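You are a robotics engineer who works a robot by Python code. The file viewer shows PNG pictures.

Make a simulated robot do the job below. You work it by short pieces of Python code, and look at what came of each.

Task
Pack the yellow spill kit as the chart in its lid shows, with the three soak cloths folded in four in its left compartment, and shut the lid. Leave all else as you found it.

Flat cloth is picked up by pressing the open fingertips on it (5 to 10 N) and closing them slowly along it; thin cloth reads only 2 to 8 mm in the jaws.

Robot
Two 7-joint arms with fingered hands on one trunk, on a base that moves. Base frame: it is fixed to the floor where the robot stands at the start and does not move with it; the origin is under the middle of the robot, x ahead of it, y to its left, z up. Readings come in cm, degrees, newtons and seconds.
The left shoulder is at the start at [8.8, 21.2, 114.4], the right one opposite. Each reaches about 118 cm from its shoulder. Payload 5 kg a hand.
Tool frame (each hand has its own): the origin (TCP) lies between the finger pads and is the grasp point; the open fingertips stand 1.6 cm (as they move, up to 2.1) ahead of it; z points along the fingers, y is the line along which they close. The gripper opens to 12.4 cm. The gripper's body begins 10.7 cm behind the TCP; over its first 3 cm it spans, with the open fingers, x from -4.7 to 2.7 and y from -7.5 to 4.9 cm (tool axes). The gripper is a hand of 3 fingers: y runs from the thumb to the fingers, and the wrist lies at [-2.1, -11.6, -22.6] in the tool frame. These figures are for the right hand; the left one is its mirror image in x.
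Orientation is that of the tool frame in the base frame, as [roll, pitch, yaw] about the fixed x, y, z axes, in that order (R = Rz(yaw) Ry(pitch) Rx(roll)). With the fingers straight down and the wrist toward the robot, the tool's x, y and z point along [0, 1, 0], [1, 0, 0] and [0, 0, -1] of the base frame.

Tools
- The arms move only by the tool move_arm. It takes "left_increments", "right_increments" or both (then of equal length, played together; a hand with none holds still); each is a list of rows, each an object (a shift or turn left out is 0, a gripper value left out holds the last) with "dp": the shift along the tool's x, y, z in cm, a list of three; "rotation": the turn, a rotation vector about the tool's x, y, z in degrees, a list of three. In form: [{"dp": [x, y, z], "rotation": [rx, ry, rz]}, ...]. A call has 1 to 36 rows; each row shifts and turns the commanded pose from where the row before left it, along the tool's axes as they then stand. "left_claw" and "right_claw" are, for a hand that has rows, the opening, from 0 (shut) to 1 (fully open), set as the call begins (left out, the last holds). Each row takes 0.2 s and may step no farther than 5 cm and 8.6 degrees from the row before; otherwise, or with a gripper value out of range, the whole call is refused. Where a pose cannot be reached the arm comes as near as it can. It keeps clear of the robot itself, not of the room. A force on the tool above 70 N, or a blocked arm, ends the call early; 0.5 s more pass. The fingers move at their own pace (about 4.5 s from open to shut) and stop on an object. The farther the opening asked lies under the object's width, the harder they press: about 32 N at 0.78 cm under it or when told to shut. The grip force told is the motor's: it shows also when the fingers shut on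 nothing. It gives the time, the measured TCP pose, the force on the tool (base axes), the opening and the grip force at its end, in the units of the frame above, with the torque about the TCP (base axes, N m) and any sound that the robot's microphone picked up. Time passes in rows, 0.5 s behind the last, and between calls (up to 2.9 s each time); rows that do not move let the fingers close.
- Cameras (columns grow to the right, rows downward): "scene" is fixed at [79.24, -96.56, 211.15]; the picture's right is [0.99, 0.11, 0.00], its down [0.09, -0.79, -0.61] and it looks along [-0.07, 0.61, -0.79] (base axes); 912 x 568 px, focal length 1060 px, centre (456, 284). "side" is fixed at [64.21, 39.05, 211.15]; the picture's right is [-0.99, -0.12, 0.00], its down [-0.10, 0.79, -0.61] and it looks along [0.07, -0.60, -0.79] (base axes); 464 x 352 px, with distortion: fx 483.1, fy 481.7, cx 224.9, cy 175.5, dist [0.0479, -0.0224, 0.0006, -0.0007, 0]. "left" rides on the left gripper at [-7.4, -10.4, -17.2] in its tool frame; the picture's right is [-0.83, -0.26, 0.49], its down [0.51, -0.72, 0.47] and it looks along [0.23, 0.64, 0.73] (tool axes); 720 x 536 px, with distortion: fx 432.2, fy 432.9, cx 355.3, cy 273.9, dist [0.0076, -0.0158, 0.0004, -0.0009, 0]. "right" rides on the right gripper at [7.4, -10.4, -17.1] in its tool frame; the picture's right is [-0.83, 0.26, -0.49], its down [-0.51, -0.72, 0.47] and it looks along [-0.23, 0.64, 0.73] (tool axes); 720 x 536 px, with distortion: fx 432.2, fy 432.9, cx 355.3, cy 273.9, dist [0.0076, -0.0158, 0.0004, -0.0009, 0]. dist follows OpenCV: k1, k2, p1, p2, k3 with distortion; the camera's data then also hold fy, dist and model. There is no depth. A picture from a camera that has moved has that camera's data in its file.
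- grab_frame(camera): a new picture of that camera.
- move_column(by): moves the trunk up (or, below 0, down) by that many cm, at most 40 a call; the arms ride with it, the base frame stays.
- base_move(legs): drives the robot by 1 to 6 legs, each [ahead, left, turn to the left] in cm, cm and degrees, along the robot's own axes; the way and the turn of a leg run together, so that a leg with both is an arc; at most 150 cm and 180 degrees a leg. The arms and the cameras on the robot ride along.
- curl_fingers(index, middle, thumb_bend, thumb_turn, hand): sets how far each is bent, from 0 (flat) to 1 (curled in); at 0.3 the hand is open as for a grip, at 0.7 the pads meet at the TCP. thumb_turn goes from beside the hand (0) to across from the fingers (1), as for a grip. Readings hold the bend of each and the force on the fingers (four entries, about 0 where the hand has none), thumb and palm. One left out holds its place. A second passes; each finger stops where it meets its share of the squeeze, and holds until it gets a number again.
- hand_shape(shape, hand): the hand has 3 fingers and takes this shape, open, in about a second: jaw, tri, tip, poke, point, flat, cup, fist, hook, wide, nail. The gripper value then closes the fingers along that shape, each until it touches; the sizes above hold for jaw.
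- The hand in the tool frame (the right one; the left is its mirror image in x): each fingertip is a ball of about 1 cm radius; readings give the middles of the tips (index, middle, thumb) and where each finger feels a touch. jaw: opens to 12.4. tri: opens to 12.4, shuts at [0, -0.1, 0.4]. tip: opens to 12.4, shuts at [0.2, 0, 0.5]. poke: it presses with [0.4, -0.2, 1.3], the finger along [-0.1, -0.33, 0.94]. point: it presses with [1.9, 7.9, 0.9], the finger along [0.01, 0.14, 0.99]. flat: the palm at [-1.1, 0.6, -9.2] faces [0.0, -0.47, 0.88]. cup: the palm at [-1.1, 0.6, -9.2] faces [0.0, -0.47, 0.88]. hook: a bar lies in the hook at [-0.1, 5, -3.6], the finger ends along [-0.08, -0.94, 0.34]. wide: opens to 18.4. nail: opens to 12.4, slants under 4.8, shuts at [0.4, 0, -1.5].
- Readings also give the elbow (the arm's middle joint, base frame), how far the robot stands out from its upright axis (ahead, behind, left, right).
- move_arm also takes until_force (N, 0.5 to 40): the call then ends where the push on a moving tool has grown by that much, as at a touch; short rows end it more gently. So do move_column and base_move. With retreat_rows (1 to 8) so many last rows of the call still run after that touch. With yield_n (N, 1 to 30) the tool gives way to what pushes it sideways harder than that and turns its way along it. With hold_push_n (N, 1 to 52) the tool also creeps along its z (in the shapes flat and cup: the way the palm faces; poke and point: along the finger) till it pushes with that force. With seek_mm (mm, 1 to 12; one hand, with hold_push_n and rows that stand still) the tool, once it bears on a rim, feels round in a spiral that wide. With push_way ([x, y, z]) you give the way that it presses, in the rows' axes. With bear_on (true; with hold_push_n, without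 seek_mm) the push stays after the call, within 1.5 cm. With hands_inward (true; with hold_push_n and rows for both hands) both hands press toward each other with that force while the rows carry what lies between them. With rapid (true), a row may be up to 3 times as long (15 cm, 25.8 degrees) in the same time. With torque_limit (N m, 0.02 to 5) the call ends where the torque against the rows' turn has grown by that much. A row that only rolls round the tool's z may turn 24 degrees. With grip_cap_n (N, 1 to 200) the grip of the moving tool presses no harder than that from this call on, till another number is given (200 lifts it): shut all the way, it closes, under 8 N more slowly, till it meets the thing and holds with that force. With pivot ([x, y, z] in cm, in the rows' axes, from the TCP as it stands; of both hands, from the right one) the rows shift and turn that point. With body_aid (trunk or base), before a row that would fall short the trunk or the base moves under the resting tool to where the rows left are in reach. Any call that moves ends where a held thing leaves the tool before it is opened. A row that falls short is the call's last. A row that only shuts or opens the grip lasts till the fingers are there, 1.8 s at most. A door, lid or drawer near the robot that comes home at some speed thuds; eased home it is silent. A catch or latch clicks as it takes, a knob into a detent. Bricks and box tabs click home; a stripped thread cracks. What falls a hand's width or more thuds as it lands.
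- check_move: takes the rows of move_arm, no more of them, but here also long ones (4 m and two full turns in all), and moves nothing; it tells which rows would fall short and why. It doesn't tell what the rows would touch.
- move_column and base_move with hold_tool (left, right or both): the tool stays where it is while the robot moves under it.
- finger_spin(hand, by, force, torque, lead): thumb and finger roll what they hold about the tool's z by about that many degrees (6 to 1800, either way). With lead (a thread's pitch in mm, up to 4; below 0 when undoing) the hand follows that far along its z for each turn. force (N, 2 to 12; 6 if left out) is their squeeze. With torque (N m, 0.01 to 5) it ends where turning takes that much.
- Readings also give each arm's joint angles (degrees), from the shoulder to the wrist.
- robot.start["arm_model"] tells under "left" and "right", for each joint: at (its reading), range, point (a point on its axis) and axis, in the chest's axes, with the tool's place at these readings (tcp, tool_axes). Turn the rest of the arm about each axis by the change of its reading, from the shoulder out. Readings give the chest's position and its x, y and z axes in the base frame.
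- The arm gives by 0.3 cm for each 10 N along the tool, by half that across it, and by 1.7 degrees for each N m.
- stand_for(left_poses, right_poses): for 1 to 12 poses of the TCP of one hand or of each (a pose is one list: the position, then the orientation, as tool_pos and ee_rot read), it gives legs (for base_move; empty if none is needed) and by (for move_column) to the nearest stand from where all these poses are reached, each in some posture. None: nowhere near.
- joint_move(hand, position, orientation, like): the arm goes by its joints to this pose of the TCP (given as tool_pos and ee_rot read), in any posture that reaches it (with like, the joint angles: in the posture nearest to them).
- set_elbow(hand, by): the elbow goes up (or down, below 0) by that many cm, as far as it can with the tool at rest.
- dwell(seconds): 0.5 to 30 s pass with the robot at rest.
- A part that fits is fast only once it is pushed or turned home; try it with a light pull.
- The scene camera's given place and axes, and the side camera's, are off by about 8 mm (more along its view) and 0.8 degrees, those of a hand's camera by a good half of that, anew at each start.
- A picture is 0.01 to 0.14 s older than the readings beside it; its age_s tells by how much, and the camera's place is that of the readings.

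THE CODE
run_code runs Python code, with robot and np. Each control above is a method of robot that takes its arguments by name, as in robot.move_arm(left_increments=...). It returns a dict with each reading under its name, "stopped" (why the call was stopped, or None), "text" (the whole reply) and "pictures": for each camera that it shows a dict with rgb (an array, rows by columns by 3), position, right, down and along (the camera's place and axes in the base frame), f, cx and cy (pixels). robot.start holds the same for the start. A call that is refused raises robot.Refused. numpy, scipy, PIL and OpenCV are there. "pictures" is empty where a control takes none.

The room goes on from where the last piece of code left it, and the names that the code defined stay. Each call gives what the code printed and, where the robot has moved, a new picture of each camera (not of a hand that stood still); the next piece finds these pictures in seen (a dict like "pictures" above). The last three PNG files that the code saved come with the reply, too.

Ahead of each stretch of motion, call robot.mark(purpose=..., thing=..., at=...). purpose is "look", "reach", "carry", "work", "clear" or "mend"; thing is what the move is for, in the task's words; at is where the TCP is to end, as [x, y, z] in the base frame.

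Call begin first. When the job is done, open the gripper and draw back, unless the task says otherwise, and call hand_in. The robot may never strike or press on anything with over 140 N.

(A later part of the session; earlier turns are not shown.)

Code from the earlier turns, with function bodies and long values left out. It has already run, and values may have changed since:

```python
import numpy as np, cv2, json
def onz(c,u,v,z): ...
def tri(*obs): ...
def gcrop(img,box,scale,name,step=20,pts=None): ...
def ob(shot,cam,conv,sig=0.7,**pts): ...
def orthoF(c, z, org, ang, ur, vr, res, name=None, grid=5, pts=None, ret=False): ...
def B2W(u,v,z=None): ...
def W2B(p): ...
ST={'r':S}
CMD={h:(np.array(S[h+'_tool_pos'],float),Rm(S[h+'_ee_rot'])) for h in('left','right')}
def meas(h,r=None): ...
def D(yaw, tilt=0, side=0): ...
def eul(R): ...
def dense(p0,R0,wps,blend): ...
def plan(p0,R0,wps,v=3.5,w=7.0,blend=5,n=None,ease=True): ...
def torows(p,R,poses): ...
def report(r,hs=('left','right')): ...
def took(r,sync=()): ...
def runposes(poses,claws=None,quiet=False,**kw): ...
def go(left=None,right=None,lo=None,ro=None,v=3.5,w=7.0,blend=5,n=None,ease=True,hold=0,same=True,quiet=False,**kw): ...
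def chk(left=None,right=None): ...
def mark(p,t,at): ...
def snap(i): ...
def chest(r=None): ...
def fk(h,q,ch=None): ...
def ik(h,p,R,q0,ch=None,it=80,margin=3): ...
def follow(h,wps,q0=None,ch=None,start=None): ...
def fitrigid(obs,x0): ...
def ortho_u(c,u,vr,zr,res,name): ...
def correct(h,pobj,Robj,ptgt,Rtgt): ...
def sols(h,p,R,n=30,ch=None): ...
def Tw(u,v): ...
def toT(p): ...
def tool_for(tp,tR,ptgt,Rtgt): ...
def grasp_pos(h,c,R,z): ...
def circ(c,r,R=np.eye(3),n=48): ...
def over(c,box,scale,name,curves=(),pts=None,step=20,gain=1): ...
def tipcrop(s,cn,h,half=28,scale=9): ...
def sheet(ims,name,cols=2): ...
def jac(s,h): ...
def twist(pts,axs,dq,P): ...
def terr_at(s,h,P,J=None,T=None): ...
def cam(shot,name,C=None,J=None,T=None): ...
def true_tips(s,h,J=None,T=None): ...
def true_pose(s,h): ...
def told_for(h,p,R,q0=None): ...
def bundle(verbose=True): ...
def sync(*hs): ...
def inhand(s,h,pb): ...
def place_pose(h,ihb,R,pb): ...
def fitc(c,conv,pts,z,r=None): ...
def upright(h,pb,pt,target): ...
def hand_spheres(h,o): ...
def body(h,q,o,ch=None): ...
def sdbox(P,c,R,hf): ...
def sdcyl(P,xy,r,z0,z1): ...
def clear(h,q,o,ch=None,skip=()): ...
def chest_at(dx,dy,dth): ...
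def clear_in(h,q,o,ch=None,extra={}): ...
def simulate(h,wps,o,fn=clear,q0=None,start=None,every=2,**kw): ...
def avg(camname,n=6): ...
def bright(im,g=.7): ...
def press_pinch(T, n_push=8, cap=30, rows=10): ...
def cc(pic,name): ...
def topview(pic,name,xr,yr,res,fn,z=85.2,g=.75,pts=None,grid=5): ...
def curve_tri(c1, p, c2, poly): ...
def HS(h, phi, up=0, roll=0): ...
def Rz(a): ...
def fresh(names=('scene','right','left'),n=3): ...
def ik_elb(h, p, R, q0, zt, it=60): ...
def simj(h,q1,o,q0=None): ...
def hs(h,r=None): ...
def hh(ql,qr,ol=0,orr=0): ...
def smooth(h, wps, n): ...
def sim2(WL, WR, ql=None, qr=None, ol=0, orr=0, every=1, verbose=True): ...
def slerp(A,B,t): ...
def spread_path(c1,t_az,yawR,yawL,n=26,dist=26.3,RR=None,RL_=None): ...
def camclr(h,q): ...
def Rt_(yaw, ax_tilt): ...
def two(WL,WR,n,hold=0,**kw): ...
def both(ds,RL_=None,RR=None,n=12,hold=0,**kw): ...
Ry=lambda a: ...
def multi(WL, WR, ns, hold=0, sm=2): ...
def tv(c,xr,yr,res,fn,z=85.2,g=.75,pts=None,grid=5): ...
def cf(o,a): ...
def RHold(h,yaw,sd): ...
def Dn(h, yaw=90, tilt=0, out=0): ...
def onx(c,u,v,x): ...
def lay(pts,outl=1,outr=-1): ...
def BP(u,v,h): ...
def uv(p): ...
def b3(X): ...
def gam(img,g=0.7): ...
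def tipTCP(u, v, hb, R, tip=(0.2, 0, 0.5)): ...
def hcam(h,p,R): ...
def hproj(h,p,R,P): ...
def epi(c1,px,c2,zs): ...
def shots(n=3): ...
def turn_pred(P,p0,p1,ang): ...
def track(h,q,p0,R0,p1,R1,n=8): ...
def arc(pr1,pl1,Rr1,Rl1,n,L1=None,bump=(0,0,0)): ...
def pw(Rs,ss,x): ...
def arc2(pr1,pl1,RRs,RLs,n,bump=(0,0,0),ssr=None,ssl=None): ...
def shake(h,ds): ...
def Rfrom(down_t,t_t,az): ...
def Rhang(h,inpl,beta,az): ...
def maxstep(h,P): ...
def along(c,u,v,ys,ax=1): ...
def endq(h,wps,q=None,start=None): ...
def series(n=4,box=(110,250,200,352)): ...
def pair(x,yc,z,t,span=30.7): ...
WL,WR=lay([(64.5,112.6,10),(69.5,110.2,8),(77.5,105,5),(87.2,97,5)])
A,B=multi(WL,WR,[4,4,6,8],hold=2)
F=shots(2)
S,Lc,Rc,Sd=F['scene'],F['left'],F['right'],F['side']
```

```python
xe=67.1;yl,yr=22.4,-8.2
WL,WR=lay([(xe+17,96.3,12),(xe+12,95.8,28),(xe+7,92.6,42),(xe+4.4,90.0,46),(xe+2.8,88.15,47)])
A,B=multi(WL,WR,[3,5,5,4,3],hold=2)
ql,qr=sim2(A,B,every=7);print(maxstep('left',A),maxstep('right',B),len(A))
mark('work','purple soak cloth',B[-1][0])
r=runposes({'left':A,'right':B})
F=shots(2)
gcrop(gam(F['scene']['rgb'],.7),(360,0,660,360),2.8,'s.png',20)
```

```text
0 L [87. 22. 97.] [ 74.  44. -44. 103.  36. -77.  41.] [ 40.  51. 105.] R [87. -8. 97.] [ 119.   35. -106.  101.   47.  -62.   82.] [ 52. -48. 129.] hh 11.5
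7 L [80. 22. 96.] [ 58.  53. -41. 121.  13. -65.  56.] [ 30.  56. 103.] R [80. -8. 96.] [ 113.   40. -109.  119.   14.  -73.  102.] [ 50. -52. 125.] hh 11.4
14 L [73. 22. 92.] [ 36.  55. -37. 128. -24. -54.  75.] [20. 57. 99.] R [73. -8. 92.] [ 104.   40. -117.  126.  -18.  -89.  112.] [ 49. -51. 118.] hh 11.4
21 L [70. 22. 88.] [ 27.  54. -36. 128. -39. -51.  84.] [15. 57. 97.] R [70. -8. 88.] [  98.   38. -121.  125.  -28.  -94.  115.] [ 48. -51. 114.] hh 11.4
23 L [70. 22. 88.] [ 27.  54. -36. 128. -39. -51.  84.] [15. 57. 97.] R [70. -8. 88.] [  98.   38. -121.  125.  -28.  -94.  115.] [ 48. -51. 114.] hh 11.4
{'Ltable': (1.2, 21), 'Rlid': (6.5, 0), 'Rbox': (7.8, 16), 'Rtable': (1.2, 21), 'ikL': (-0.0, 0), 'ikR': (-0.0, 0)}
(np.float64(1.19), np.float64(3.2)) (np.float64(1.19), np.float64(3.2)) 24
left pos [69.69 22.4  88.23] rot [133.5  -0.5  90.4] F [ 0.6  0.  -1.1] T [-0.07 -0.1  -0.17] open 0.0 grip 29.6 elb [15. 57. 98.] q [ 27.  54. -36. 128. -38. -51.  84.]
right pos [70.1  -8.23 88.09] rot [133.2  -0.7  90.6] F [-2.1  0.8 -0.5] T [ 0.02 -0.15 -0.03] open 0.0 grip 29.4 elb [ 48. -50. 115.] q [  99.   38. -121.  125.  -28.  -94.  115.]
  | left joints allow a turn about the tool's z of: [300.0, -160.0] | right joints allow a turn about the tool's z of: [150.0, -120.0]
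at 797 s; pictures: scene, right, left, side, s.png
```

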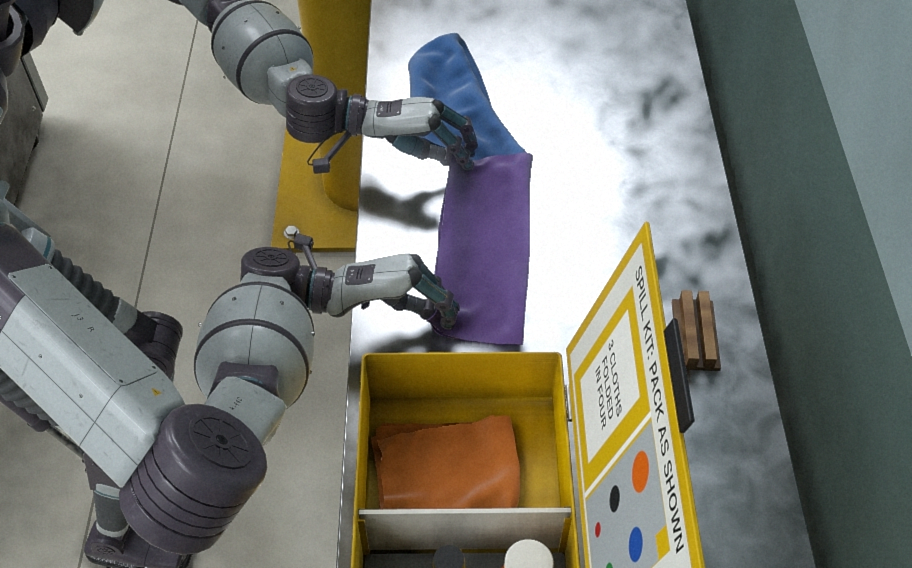

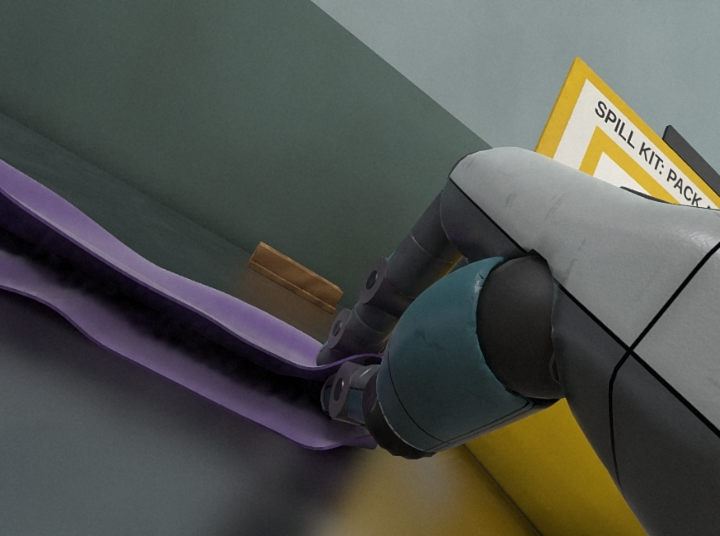

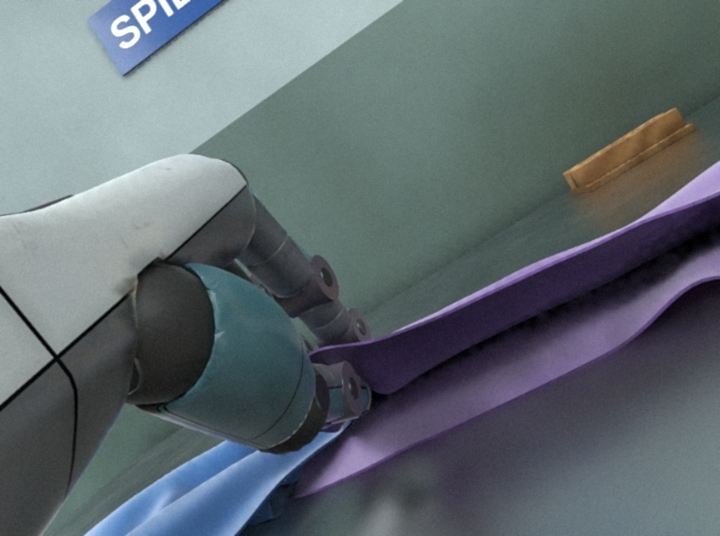

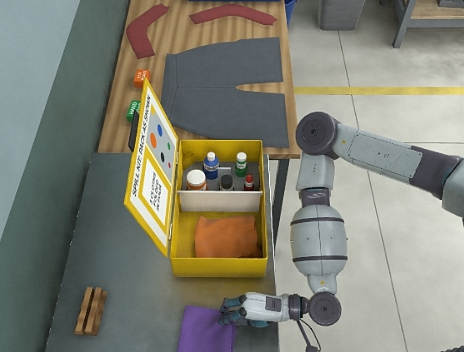

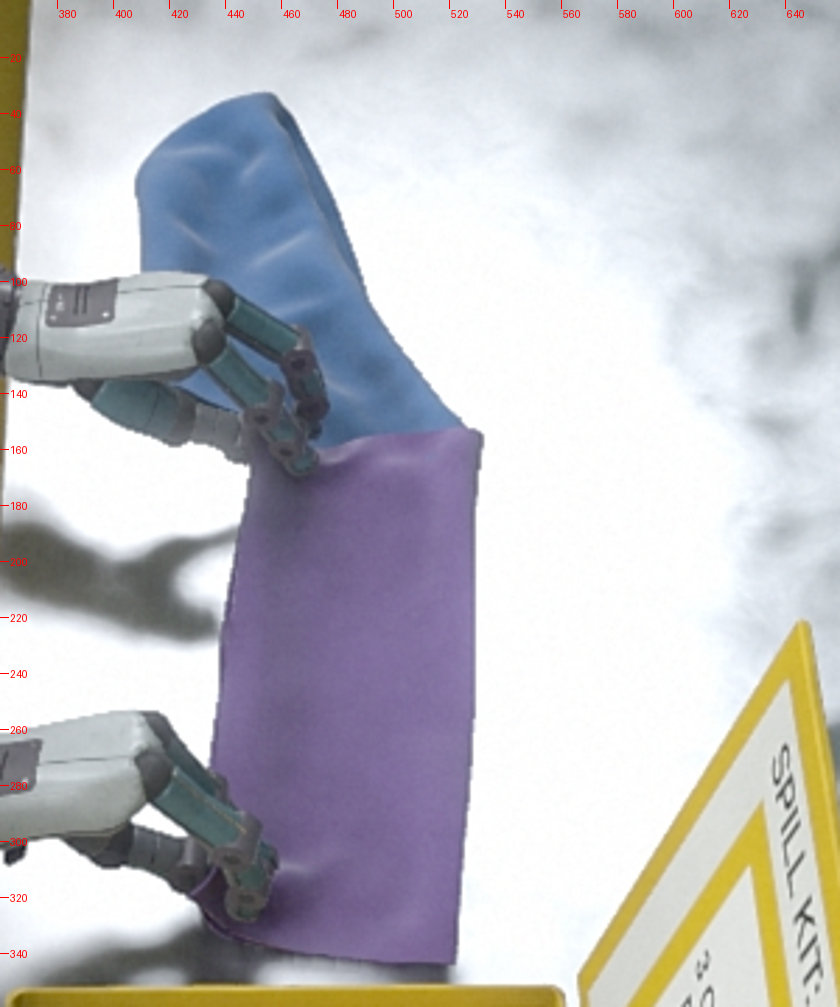

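```python
print([onz(F['scene'],*p,85.8) for p in((522,343),(532,156),(529,250))],[onz(F['left'],*p,85.3) for p in((297,497),(500,405))],[onz(F['right'],*p,85.3) for p in((300,447),(150,375))])
mark('clear','purple soak cloth',[xe-4.5,yr,96])
r=go(left=[],right=[],n=4,lo=2.0,ro=2.0,quiet=True)
WL,WR=lay([(xe-3,88.6,46),(xe-4.5,96,35)])
A,B=multi(WL,WR,[5,5],hold=1)
r=runposes({'left':A,'right':B})
F=shots(2)
gcrop(gam(F['scene']['rgb'],.7),(360,0,660,360),2.8,'s.png',20)
```

```text
[array([ 81.06, -10.71,  85.8 ]), array([80.61, 26.59, 85.8 ]), array([81.16,  6.57, 85.8 ])] [array([67.01, 26.02, 85.3 ]), array([66.33, 16.29, 85.3 ])] [array([66.87, -6.32, 85.3 ]), array([66.84, -0.08, 85.3 ])]
left pos [62.67 22.54 95.44] rot [144.2  -0.7  90.2] F [ 0.6  1.  -1.1] T [-0.11 -0.12 -0.19] open 1.88 grip 0.0 elb [ 16.  62. 105.] q [ 29.  65. -33. 144. -15. -64.  74.]
right pos [62.88 -8.22 95.53] rot [144.5  -0.6  90.5] F [-1.8  0.  -0.8] T [ 0.   -0.25 -0.07] open 1.93 grip 0.1 elb [ 47. -54. 117.] q [ 101.   43. -111.  141.  -11.  -98.  104.]
  | left hand out of reach, approached as far as the arm can: row 11 (row 11: joint 4 at its end (1 is at the shoulder); short by 0.4 cm and 0.0 degrees) | left joints allow a turn about the tool's z of: [60.0, 0.0] | right joints allow a turn about the tool's z of: [20.0, -100.0]
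  off target left [ 0.07  0.14 -0.56]
  off target right [ 0.28 -0.02 -0.47]
at 801 s; pictures: scene, right, left, side, s.png
```

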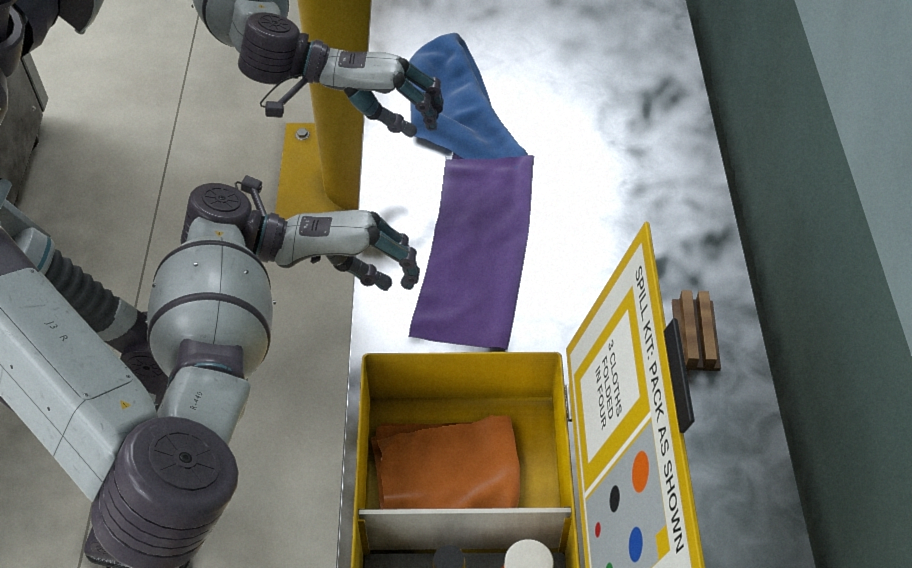

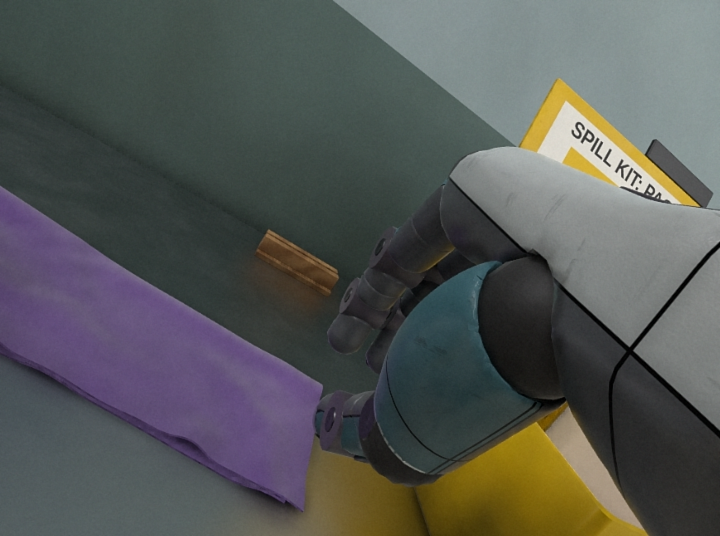

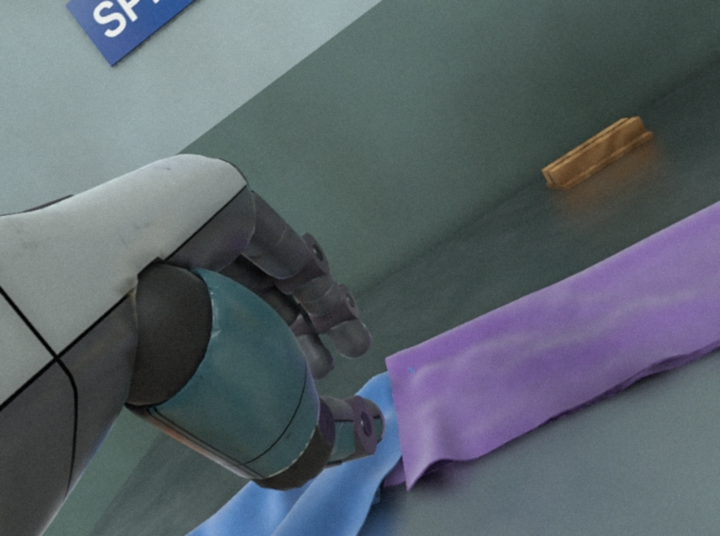

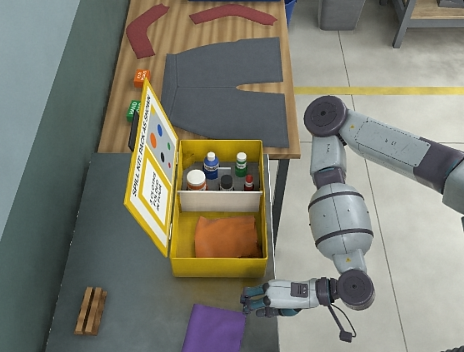

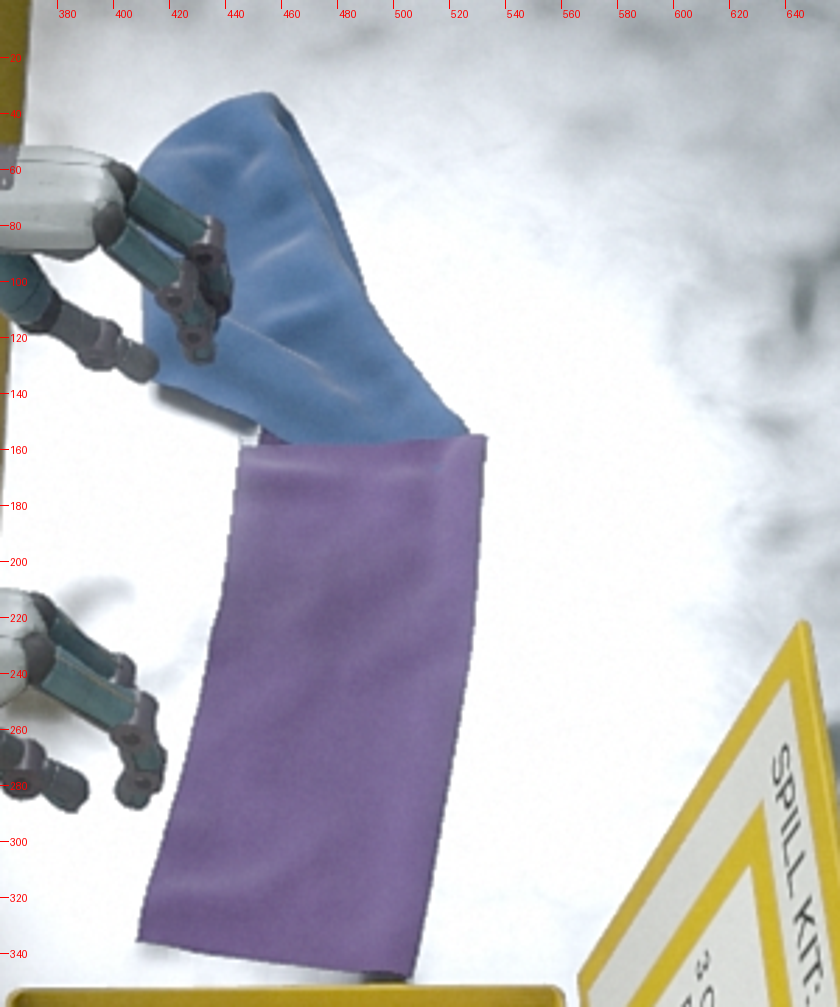

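```python
CMD['left']=meas('left',ST['r']);CMD['right']=meas('right',ST['r'])
Bp=[[79.5,25.5,86],[64,57,86],[57,50,86],[61,29.5,87],[68,40,86]]
for p,yaw,t in(([62,52,106],70,-5),([62,55,108],60,-10),([60,56,106],45,0),([64,56,108],60,-20),([60,50,110],80,-15),([66,58,106],40,-10)):
    R_=D(yaw,t);q,e,m,pts=endq('left',[(np.array(p,float),R_)]);print(p,yaw,t,hproj('left',np.array(p,float),R_,Bp).astype(int).tolist(),q.round(0),e,m)
```

```text
[62, 52, 106] 70 -5 [[511, 121], [405, 446], [524, 451], [657, 224], [502, 278]] [  8. 144. -29. 112.  23.  20.  95.] 2.1 6.5
[62, 55, 108] 60 -10 [[466, 98], [427, 410], [538, 389], [614, 169], [487, 240]] [  6. 144. -28. 105.  10.  32.  99.] 2.1 5.3
[60, 56, 106] 45 0 [[406, 154], [423, 435], [527, 384], [544, 174], [448, 261]] [ 16. 128. -29. 103.  -1.  39.  90.] 2.0 4.6
[64, 56, 108] 60 -20 [[461, 43], [432, 375], [541, 352], [620, 127], [487, 202]] [  9. 110.   6.  99. 114. -61. -22.] 2.0 4.3
[60, 50, 110] 80 -15 [[517, 100], [374, 394], [471, 412], [624, 235], [480, 260]] [ 29. 113. -11. 114. 104. -54.  10.] 2.4 7.0
[66, 58, 106] 40 -10 [[402, 101], [476, 396], [581, 332], [565, 113], [471, 214]] [ -5. 144. -25.  92.  17.  47.  77.] 1.9 4.1
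at 801 s; pictures: none, as the robot has not moved
```

```python
W=[(np.array([65,35,103.]),D(80,15)),(np.array([64,54,108.]),D(62,-8))]
P=plan(*CMD['left'],W,3.2,6,6)
print(robot.check_move(left_increments=torows(*CMD['left'],P))['text'][:300])
mark('reach','blue soak cloth',W[-1][0])
r=runposes({'left':P},{'left':5.5/12.4})
F=shots(3);FB=F
gcrop(gam(F['scene']['rgb'],.75),(390,15,560,185),6,'s.png',10)
gcrop(gam(F['left']['rgb'],.6),(360,60,720,480),2.5,'l.png',20)
```

```text
every row is in reach
left fingertips at the last pose, as now bent (base frame): [[65.2, 52.3, 107.2], [66.4, 54.4, 107.2], [62.1, 55.0, 107.8]]
left pos [ 63.94  53.97 108.02] rot [-172.     0.1   62.1] F [ 0.8  0.8 -0.6] T [-0.17  0.14 -0.1 ] open 5.04 grip 0.1 elb [ 14.  66. 135.] q [ 30. 100.  -8. 105. 108. -57. -18.]
  | left joints allow a turn about the tool's z of: [160.0, -200.0]
at 805 s; pictures: scene, left, side, s.png, l.png
```

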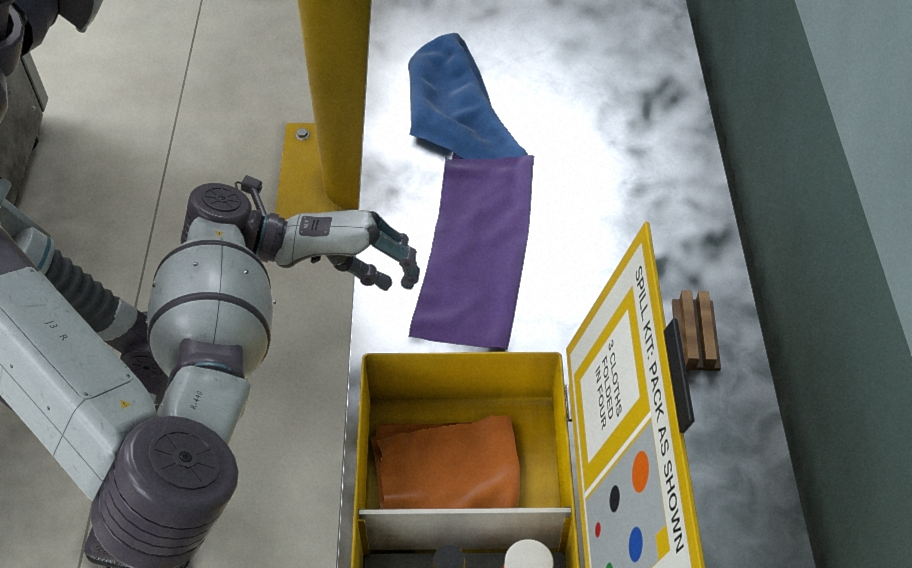

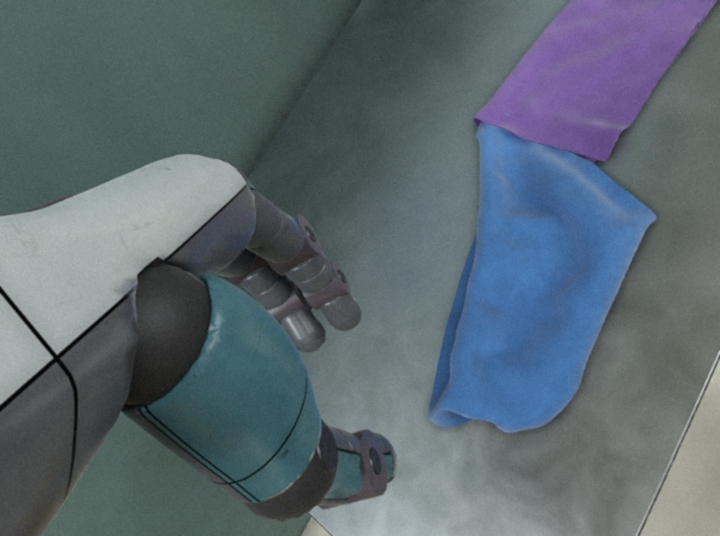

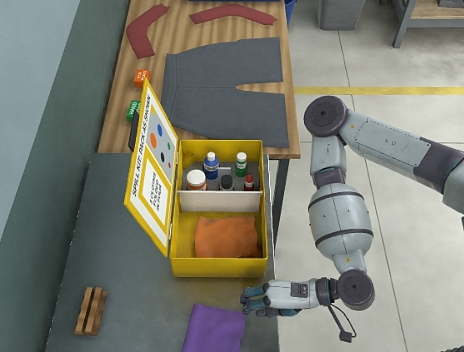

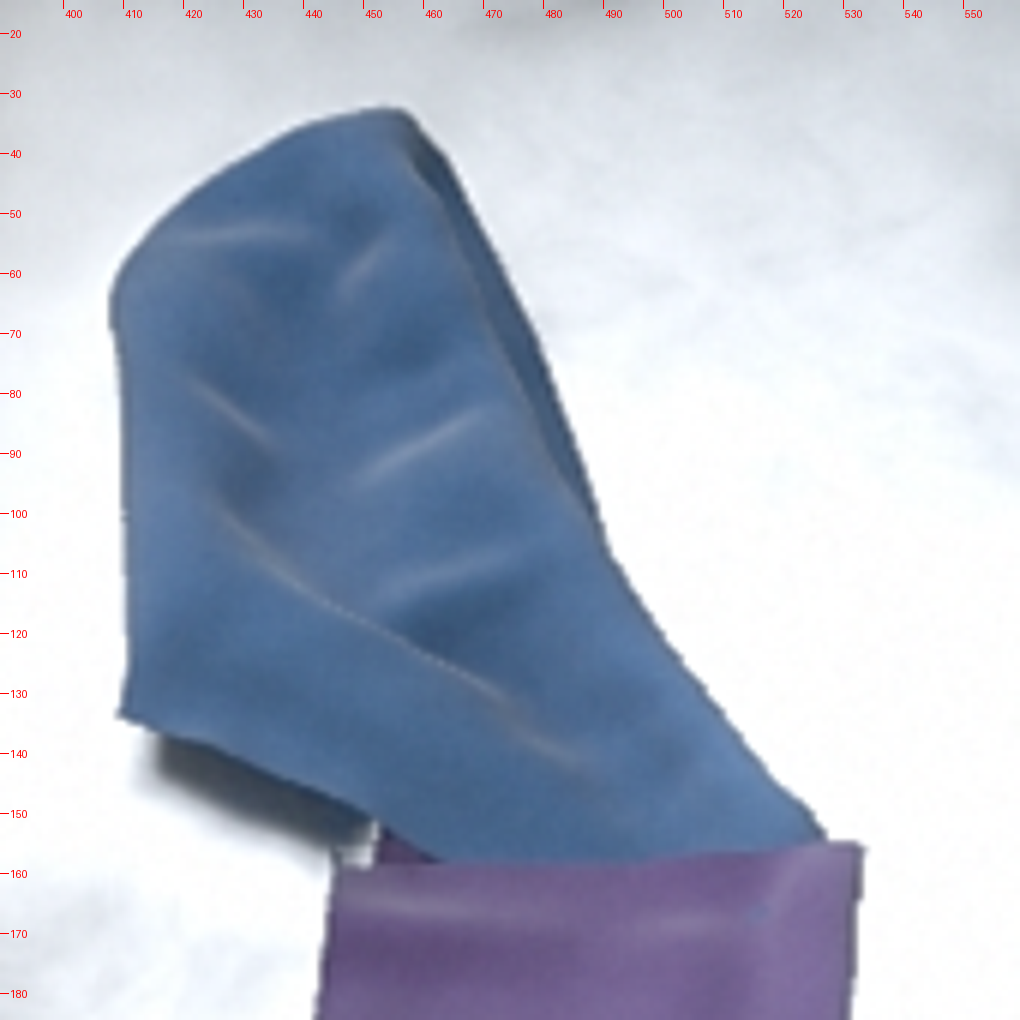

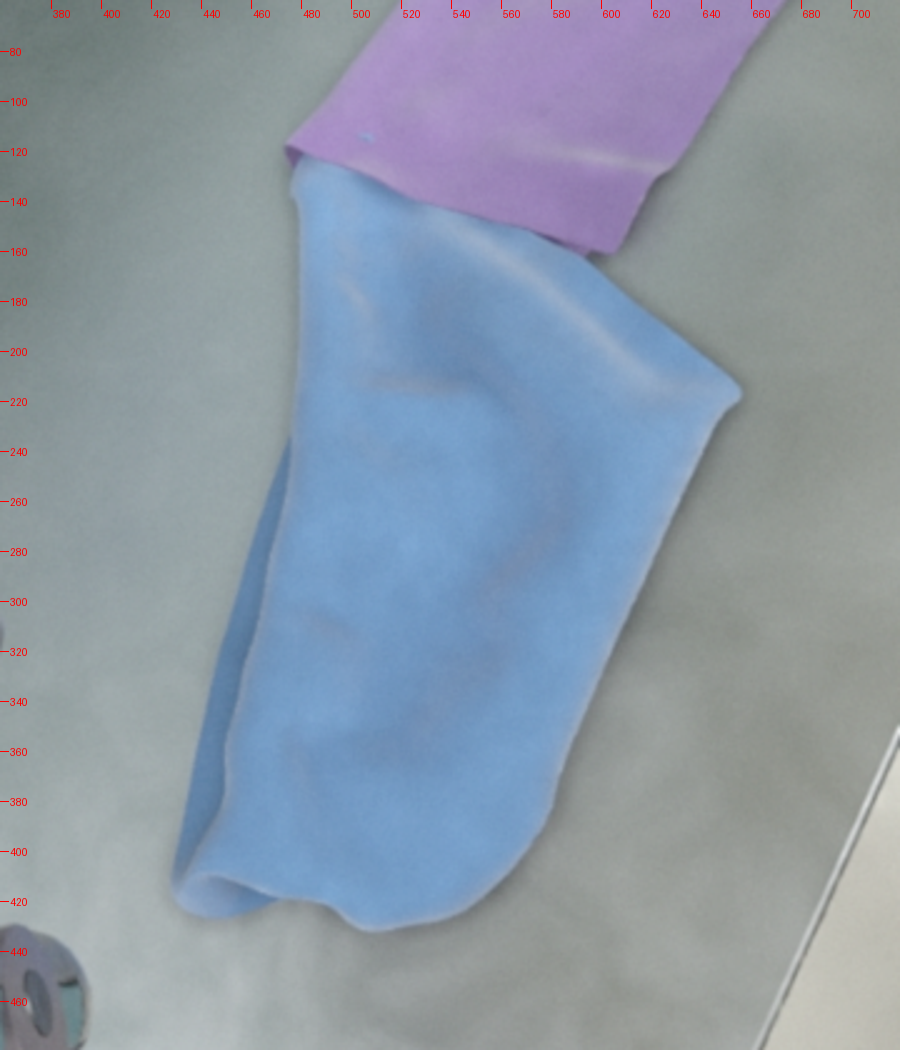

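```python
F=shots(6);FB=F;Lc=F['left'];S=F['scene']
im=Lc['rgb'].astype(float)
def stretch(img,box,lo=2,hi=98):
    x0,y0,x1,y1=box;c=img[y0:y1,x0:x1].astype(float);a,b=np.percentile(c,lo),np.percentile(c,hi)
    return np.clip((img.astype(float)-a)/(b-a)*255,0,255).astype(np.uint8)
gcrop(stretch(Lc['rgb'],(415,340,595,450)),(415,340,595,450),5.5,'l.png',10)
gcrop(stretch(Lc['rgb'],(420,100,670,440)),(420,100,670,440),3,'r.png',20)
for a,b in(((409,134),(657,217)),((455,33),(429,414)),((409,62),(572,398))): print(tri((S,*a),(Lc,*b)))
print(Lc['position'])
```

```text
(array([59.78, 29.38, 86.09]), [0.16, 0.16])
(array([65.55, 54.58, 87.47]), [0.32, 0.32])
(array([57.64, 46.68, 86.62]), [0.21, 0.21])
[ 53.76  50.7  126.17]
at 805 s; pictures: l.png, r.png
```

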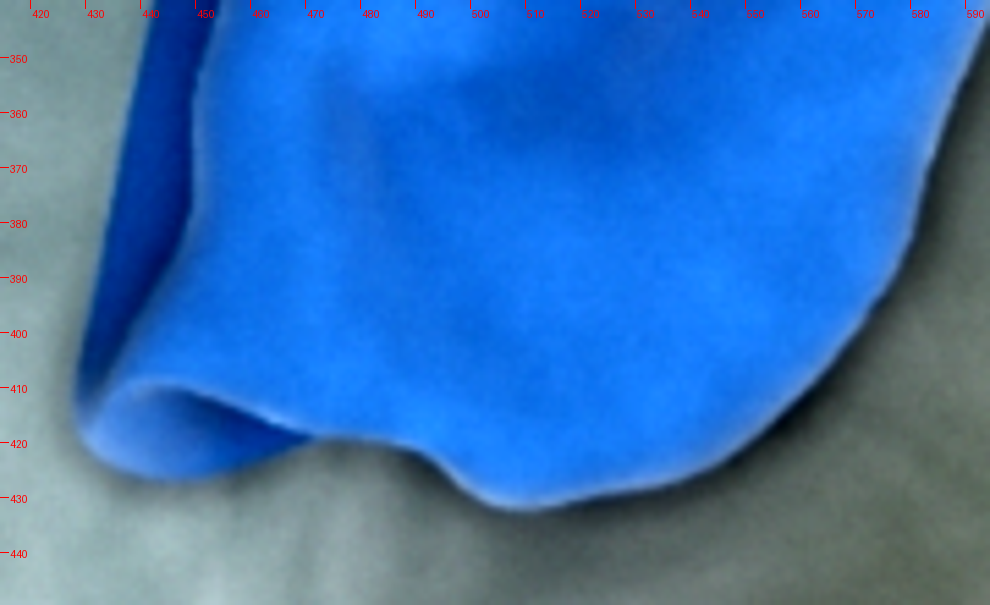

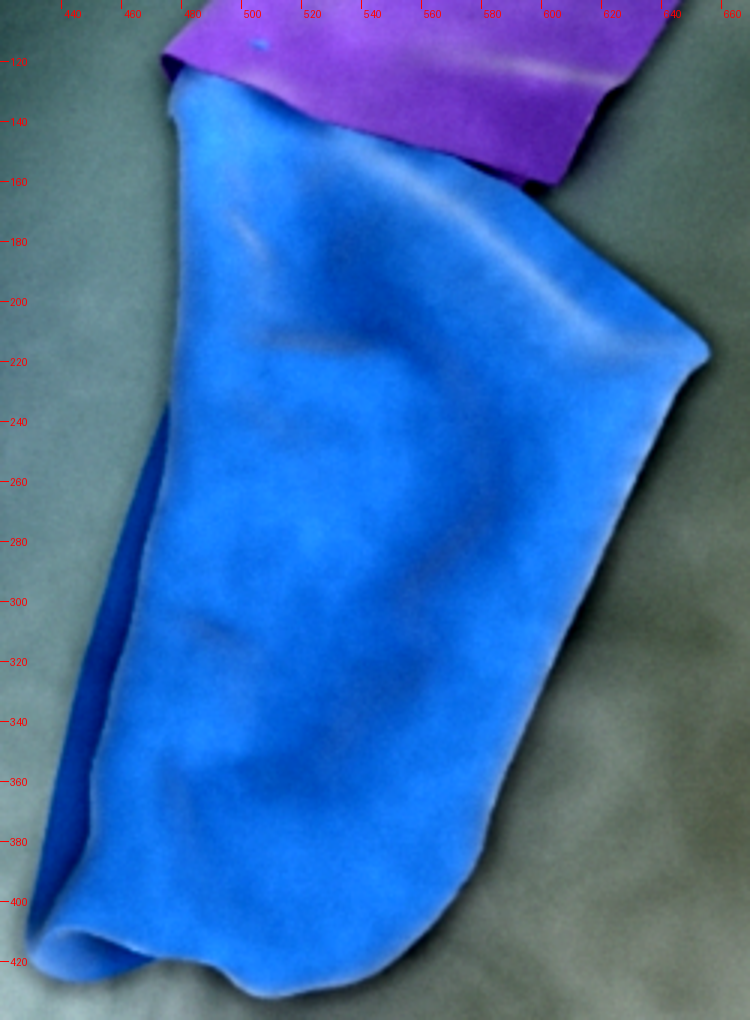

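```python
top=[(451,36),(457,42),(463,53),(470,69),(478,85),(488,102),(500,122),(515,142)]
for p in((436,408),(442,396),(448,380),(449,355),(455,325),(464,280),(474,235),(479,190)): print('fold',p,curve_tri(Lc,p,S,top))
low=[(457,33),(464,42),(472,57),(480,73),(487,92),(491,107)]
for p in((430,405),(436,370),(445,330),(457,285)): print('low',p,curve_tri(Lc,p,S,low))
far=[(457,33),(450,32),(440,35),(428,42),(417,51),(409,62)]
for p in((445,408),(458,413),(472,419),(490,421),(508,432),(540,426)): print('far',p,curve_tri(Lc,p,S,far))
print('link',tri((S,516.5,166.5),(Lc,506,114)))
```

```text
fold (436, 408) (array([68.91, 54.78, 76.86]), 0.0)
fold (442, 396) (array([66.71, 52.89, 84.6 ]), 0.0)
fold (448, 380) (array([66.24, 51.29, 87.27]), 0.0)
fold (449, 355) (array([69.83, 49.17, 80.54]), 0.0)
fold (455, 325) (array([70.74, 46.19, 81.68]), 0.0)
fold (464, 280) (array([72.01, 41.82, 83.54]), 0.0)
fold (474, 235) (array([72.83, 37.73, 86.08]), 0.0)
fold (479, 190) (array([75.41, 32.97, 85.97]), 0.0)
low (430, 405) (array([66.67, 54.14, 86.12]), 0.0)
low (436, 370) (array([68.05, 51.21, 86.19]), 0.0)
low (445, 330) (array([68.9 , 47.71, 87.85]), 0.0)
low (457, 285) (array([68.87, 44.16, 91.51]), 0.0)
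far (445, 408) (array([64.72, 53.35, 88.42]), 0.01)
far (458, 413) (array([63.62, 53.01, 88.32]), 0.02)
far (472, 419) (array([62.52, 52.72, 87.97]), 0.0)
far (490, 421) (array([61.38, 51.98, 87.6 ]), 0.03)
far (508, 432) (array([59.96, 51.86, 86.34]), 0.01)
far (540, 426) (array([58.35, 49.92, 85.6 ]), 0.01)
link (array([78.14, 23.6 , 86.12]), [0.1, 0.1])
at 805 s; pictures: none, as the robot has not moved
```

```python
Rl=Dn('left',102,9,-8);g=np.array([65.4,50.4,88.0])
W=[(g+[-.5,1,8],Rl),(g,Rl)]
print(endq('left',W)[:3]);simulate('left',W,5.2)
for o in(5.2,0): print([(g+Rl@np.array(t)).round(1).tolist() for t in([-.85,o/2+1,.45],[1.6,o/2+1,.5],[0,-o/2-1,.35])])
```

```text
(array([ 42.15,  93.95, -45.97, 116.64,  32.21, -29.44,  76.62]), np.float64(0.0), np.float64(5.2))
{'table': (1.1, [65.0, 50.0, 88.0]), 'ik': (np.float64(-0.0), [64.0, 54.0, 107.0])} q [ 42.  94. -46. 117.  32. -29.  77.] elb [ 13.  67. 128.]
[[69.1, 50.3, 88.2], [68.7, 52.6, 87.9], [62.0, 49.6, 87.1]]
[[66.6, 49.7, 87.8], [66.2, 52.1, 87.4], [64.5, 50.2, 87.5]]
at 805 s; pictures: none, as the robot has not moved
```

```python
pt,Rt=told_for('left',g,Rl);print(pt)
mark('reach','blue soak cloth',g)
r=go(left=[(pt+[-.5,1,8],Rt),(pt+[0,0,1.5],Rt)],v=2.6,w=6,blend=3,quiet=True)
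r=go(left=[(pt,Rt)],v=.5,ease=False,until_force=2)
F=shots(2)
gcrop(gam(F['scene']['rgb'],.75),(390,0,520,110),7,'s.png',10)
gcrop(gam(F['left']['rgb'],.6),(240,220,560,536),3,'l.png',20)
```

```text
[65.42 50.66 88.04]
left pos [65.35 50.57 87.97] rot [171.1   8.  101.1] F [ 0.9  0.9 -0.3] T [-0.15  0.09 -0.14] open 5.04 grip 0.0 elb [ 13.  67. 128.] q [ 42.  94. -46. 117.  32. -30.  77.]
  | left joints allow a turn about the tool's z of: [10.0, -130.0]
at 809 s; pictures: scene, left, side, s.png, l.png
```

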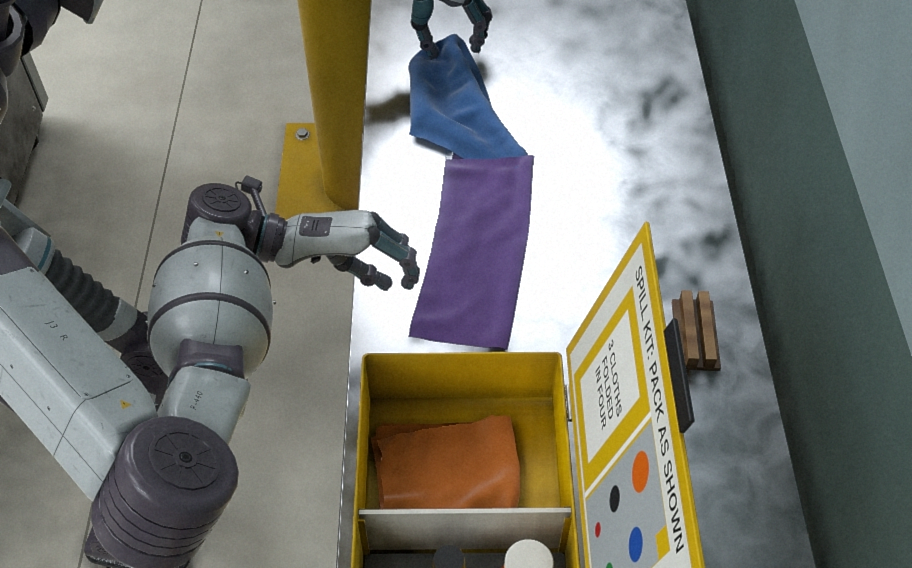

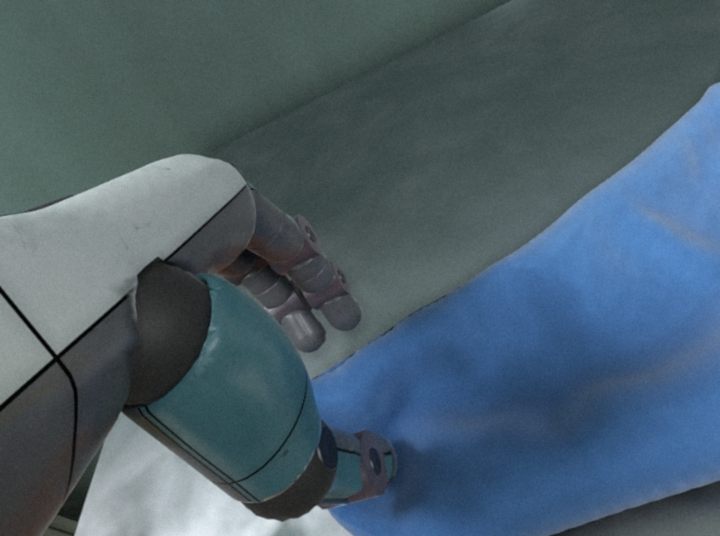

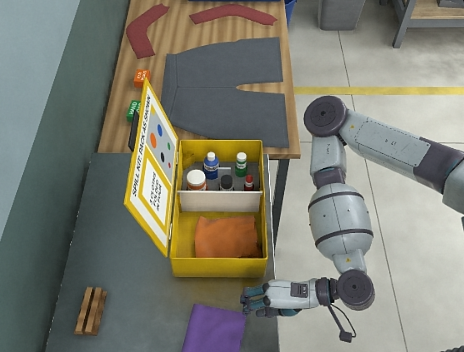

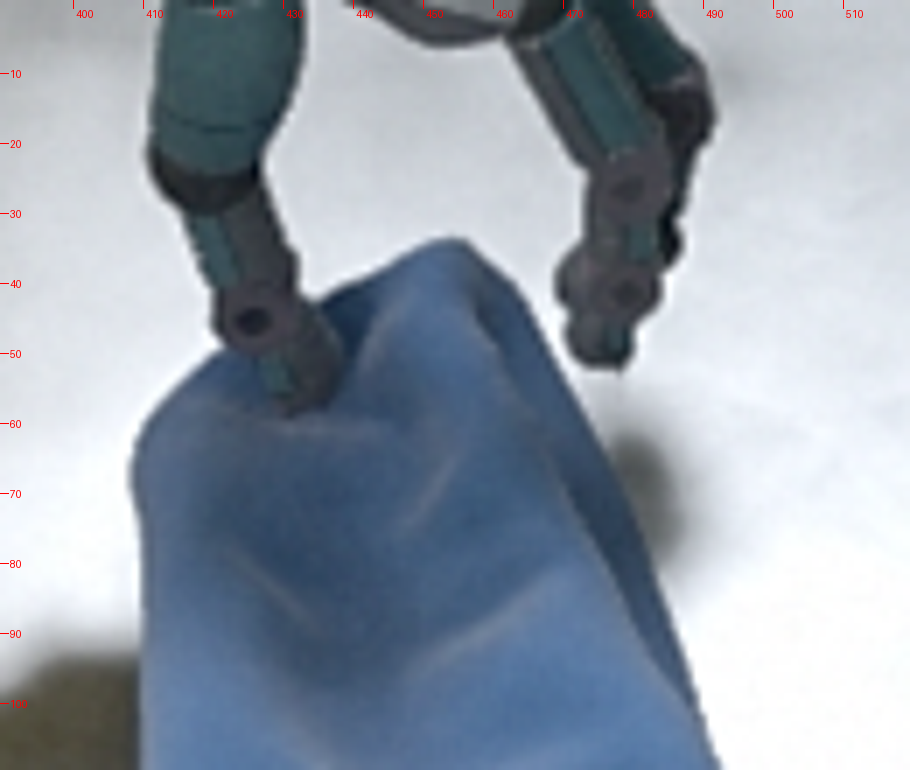

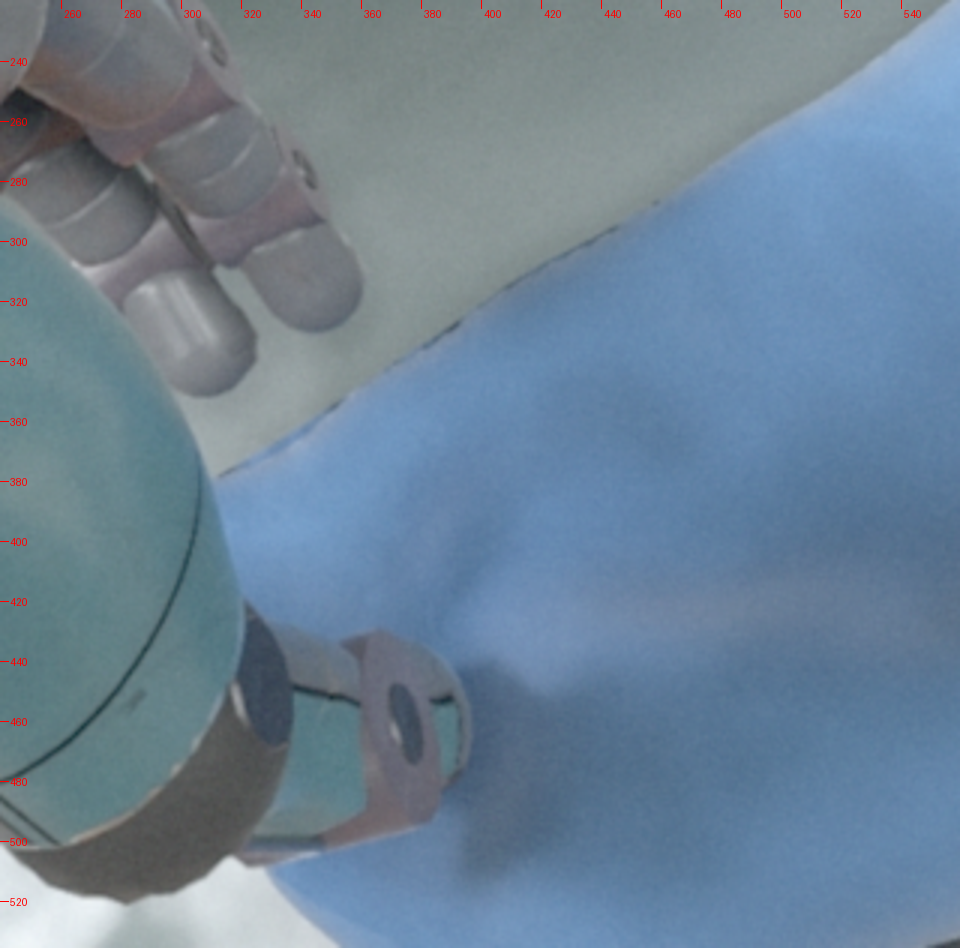

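```python
p,R_=CMD['left'];P=plan(p,R_,[(p+[0,0,-.45],R_)],n=6,ease=False)
r=runposes({'left':P+[P[-1]]*5},{'left':0},grip_cap_n=30)
print(r['left_fingertips'])
if r['left_finger_force']>20:
    mark('work','blue soak cloth',p+[2,-3,9])
    r=go(left=[(p+[.5,-.5,4],R_),(p+[2,-3,9],R_)],v=1.6,blend=2,hold=2)
F=shots(2)
gcrop(gam(F['scene']['rgb'],.75),(390,0,560,180),5,'s.png',10)
```

```text
left pos [65.32 50.65 87.6 ] rot [171.1   7.9 101.1] F [ 0.9  0.6 -0.4] T [-0.12  0.07 -0.12] open 0.0 grip 30.0 elb [ 13.  67. 128.] q [ 42.  94. -46. 116.  32. -29.  77.]
  | left joints allow a turn about the tool's z of: [10.0, -130.0]
[[-1.0, 0.54, 0.57], [1.47, 0.58, 0.33], [0.11, -0.8, 0.37]]
left pos [67.36 47.65 97.03] rot [171.1   8.  101.1] F [ 0.7  0.9 -0.8] T [-0.15  0.05 -0.15] open 0.0 grip 30.2 elb [ 13.  67. 130.] q [ 45.  95. -37. 121.  47. -38.  67.]
  | left joints allow a turn about the tool's z of: [20.0, -120.0]
at 816 s; pictures: scene, left, side, s.png
```

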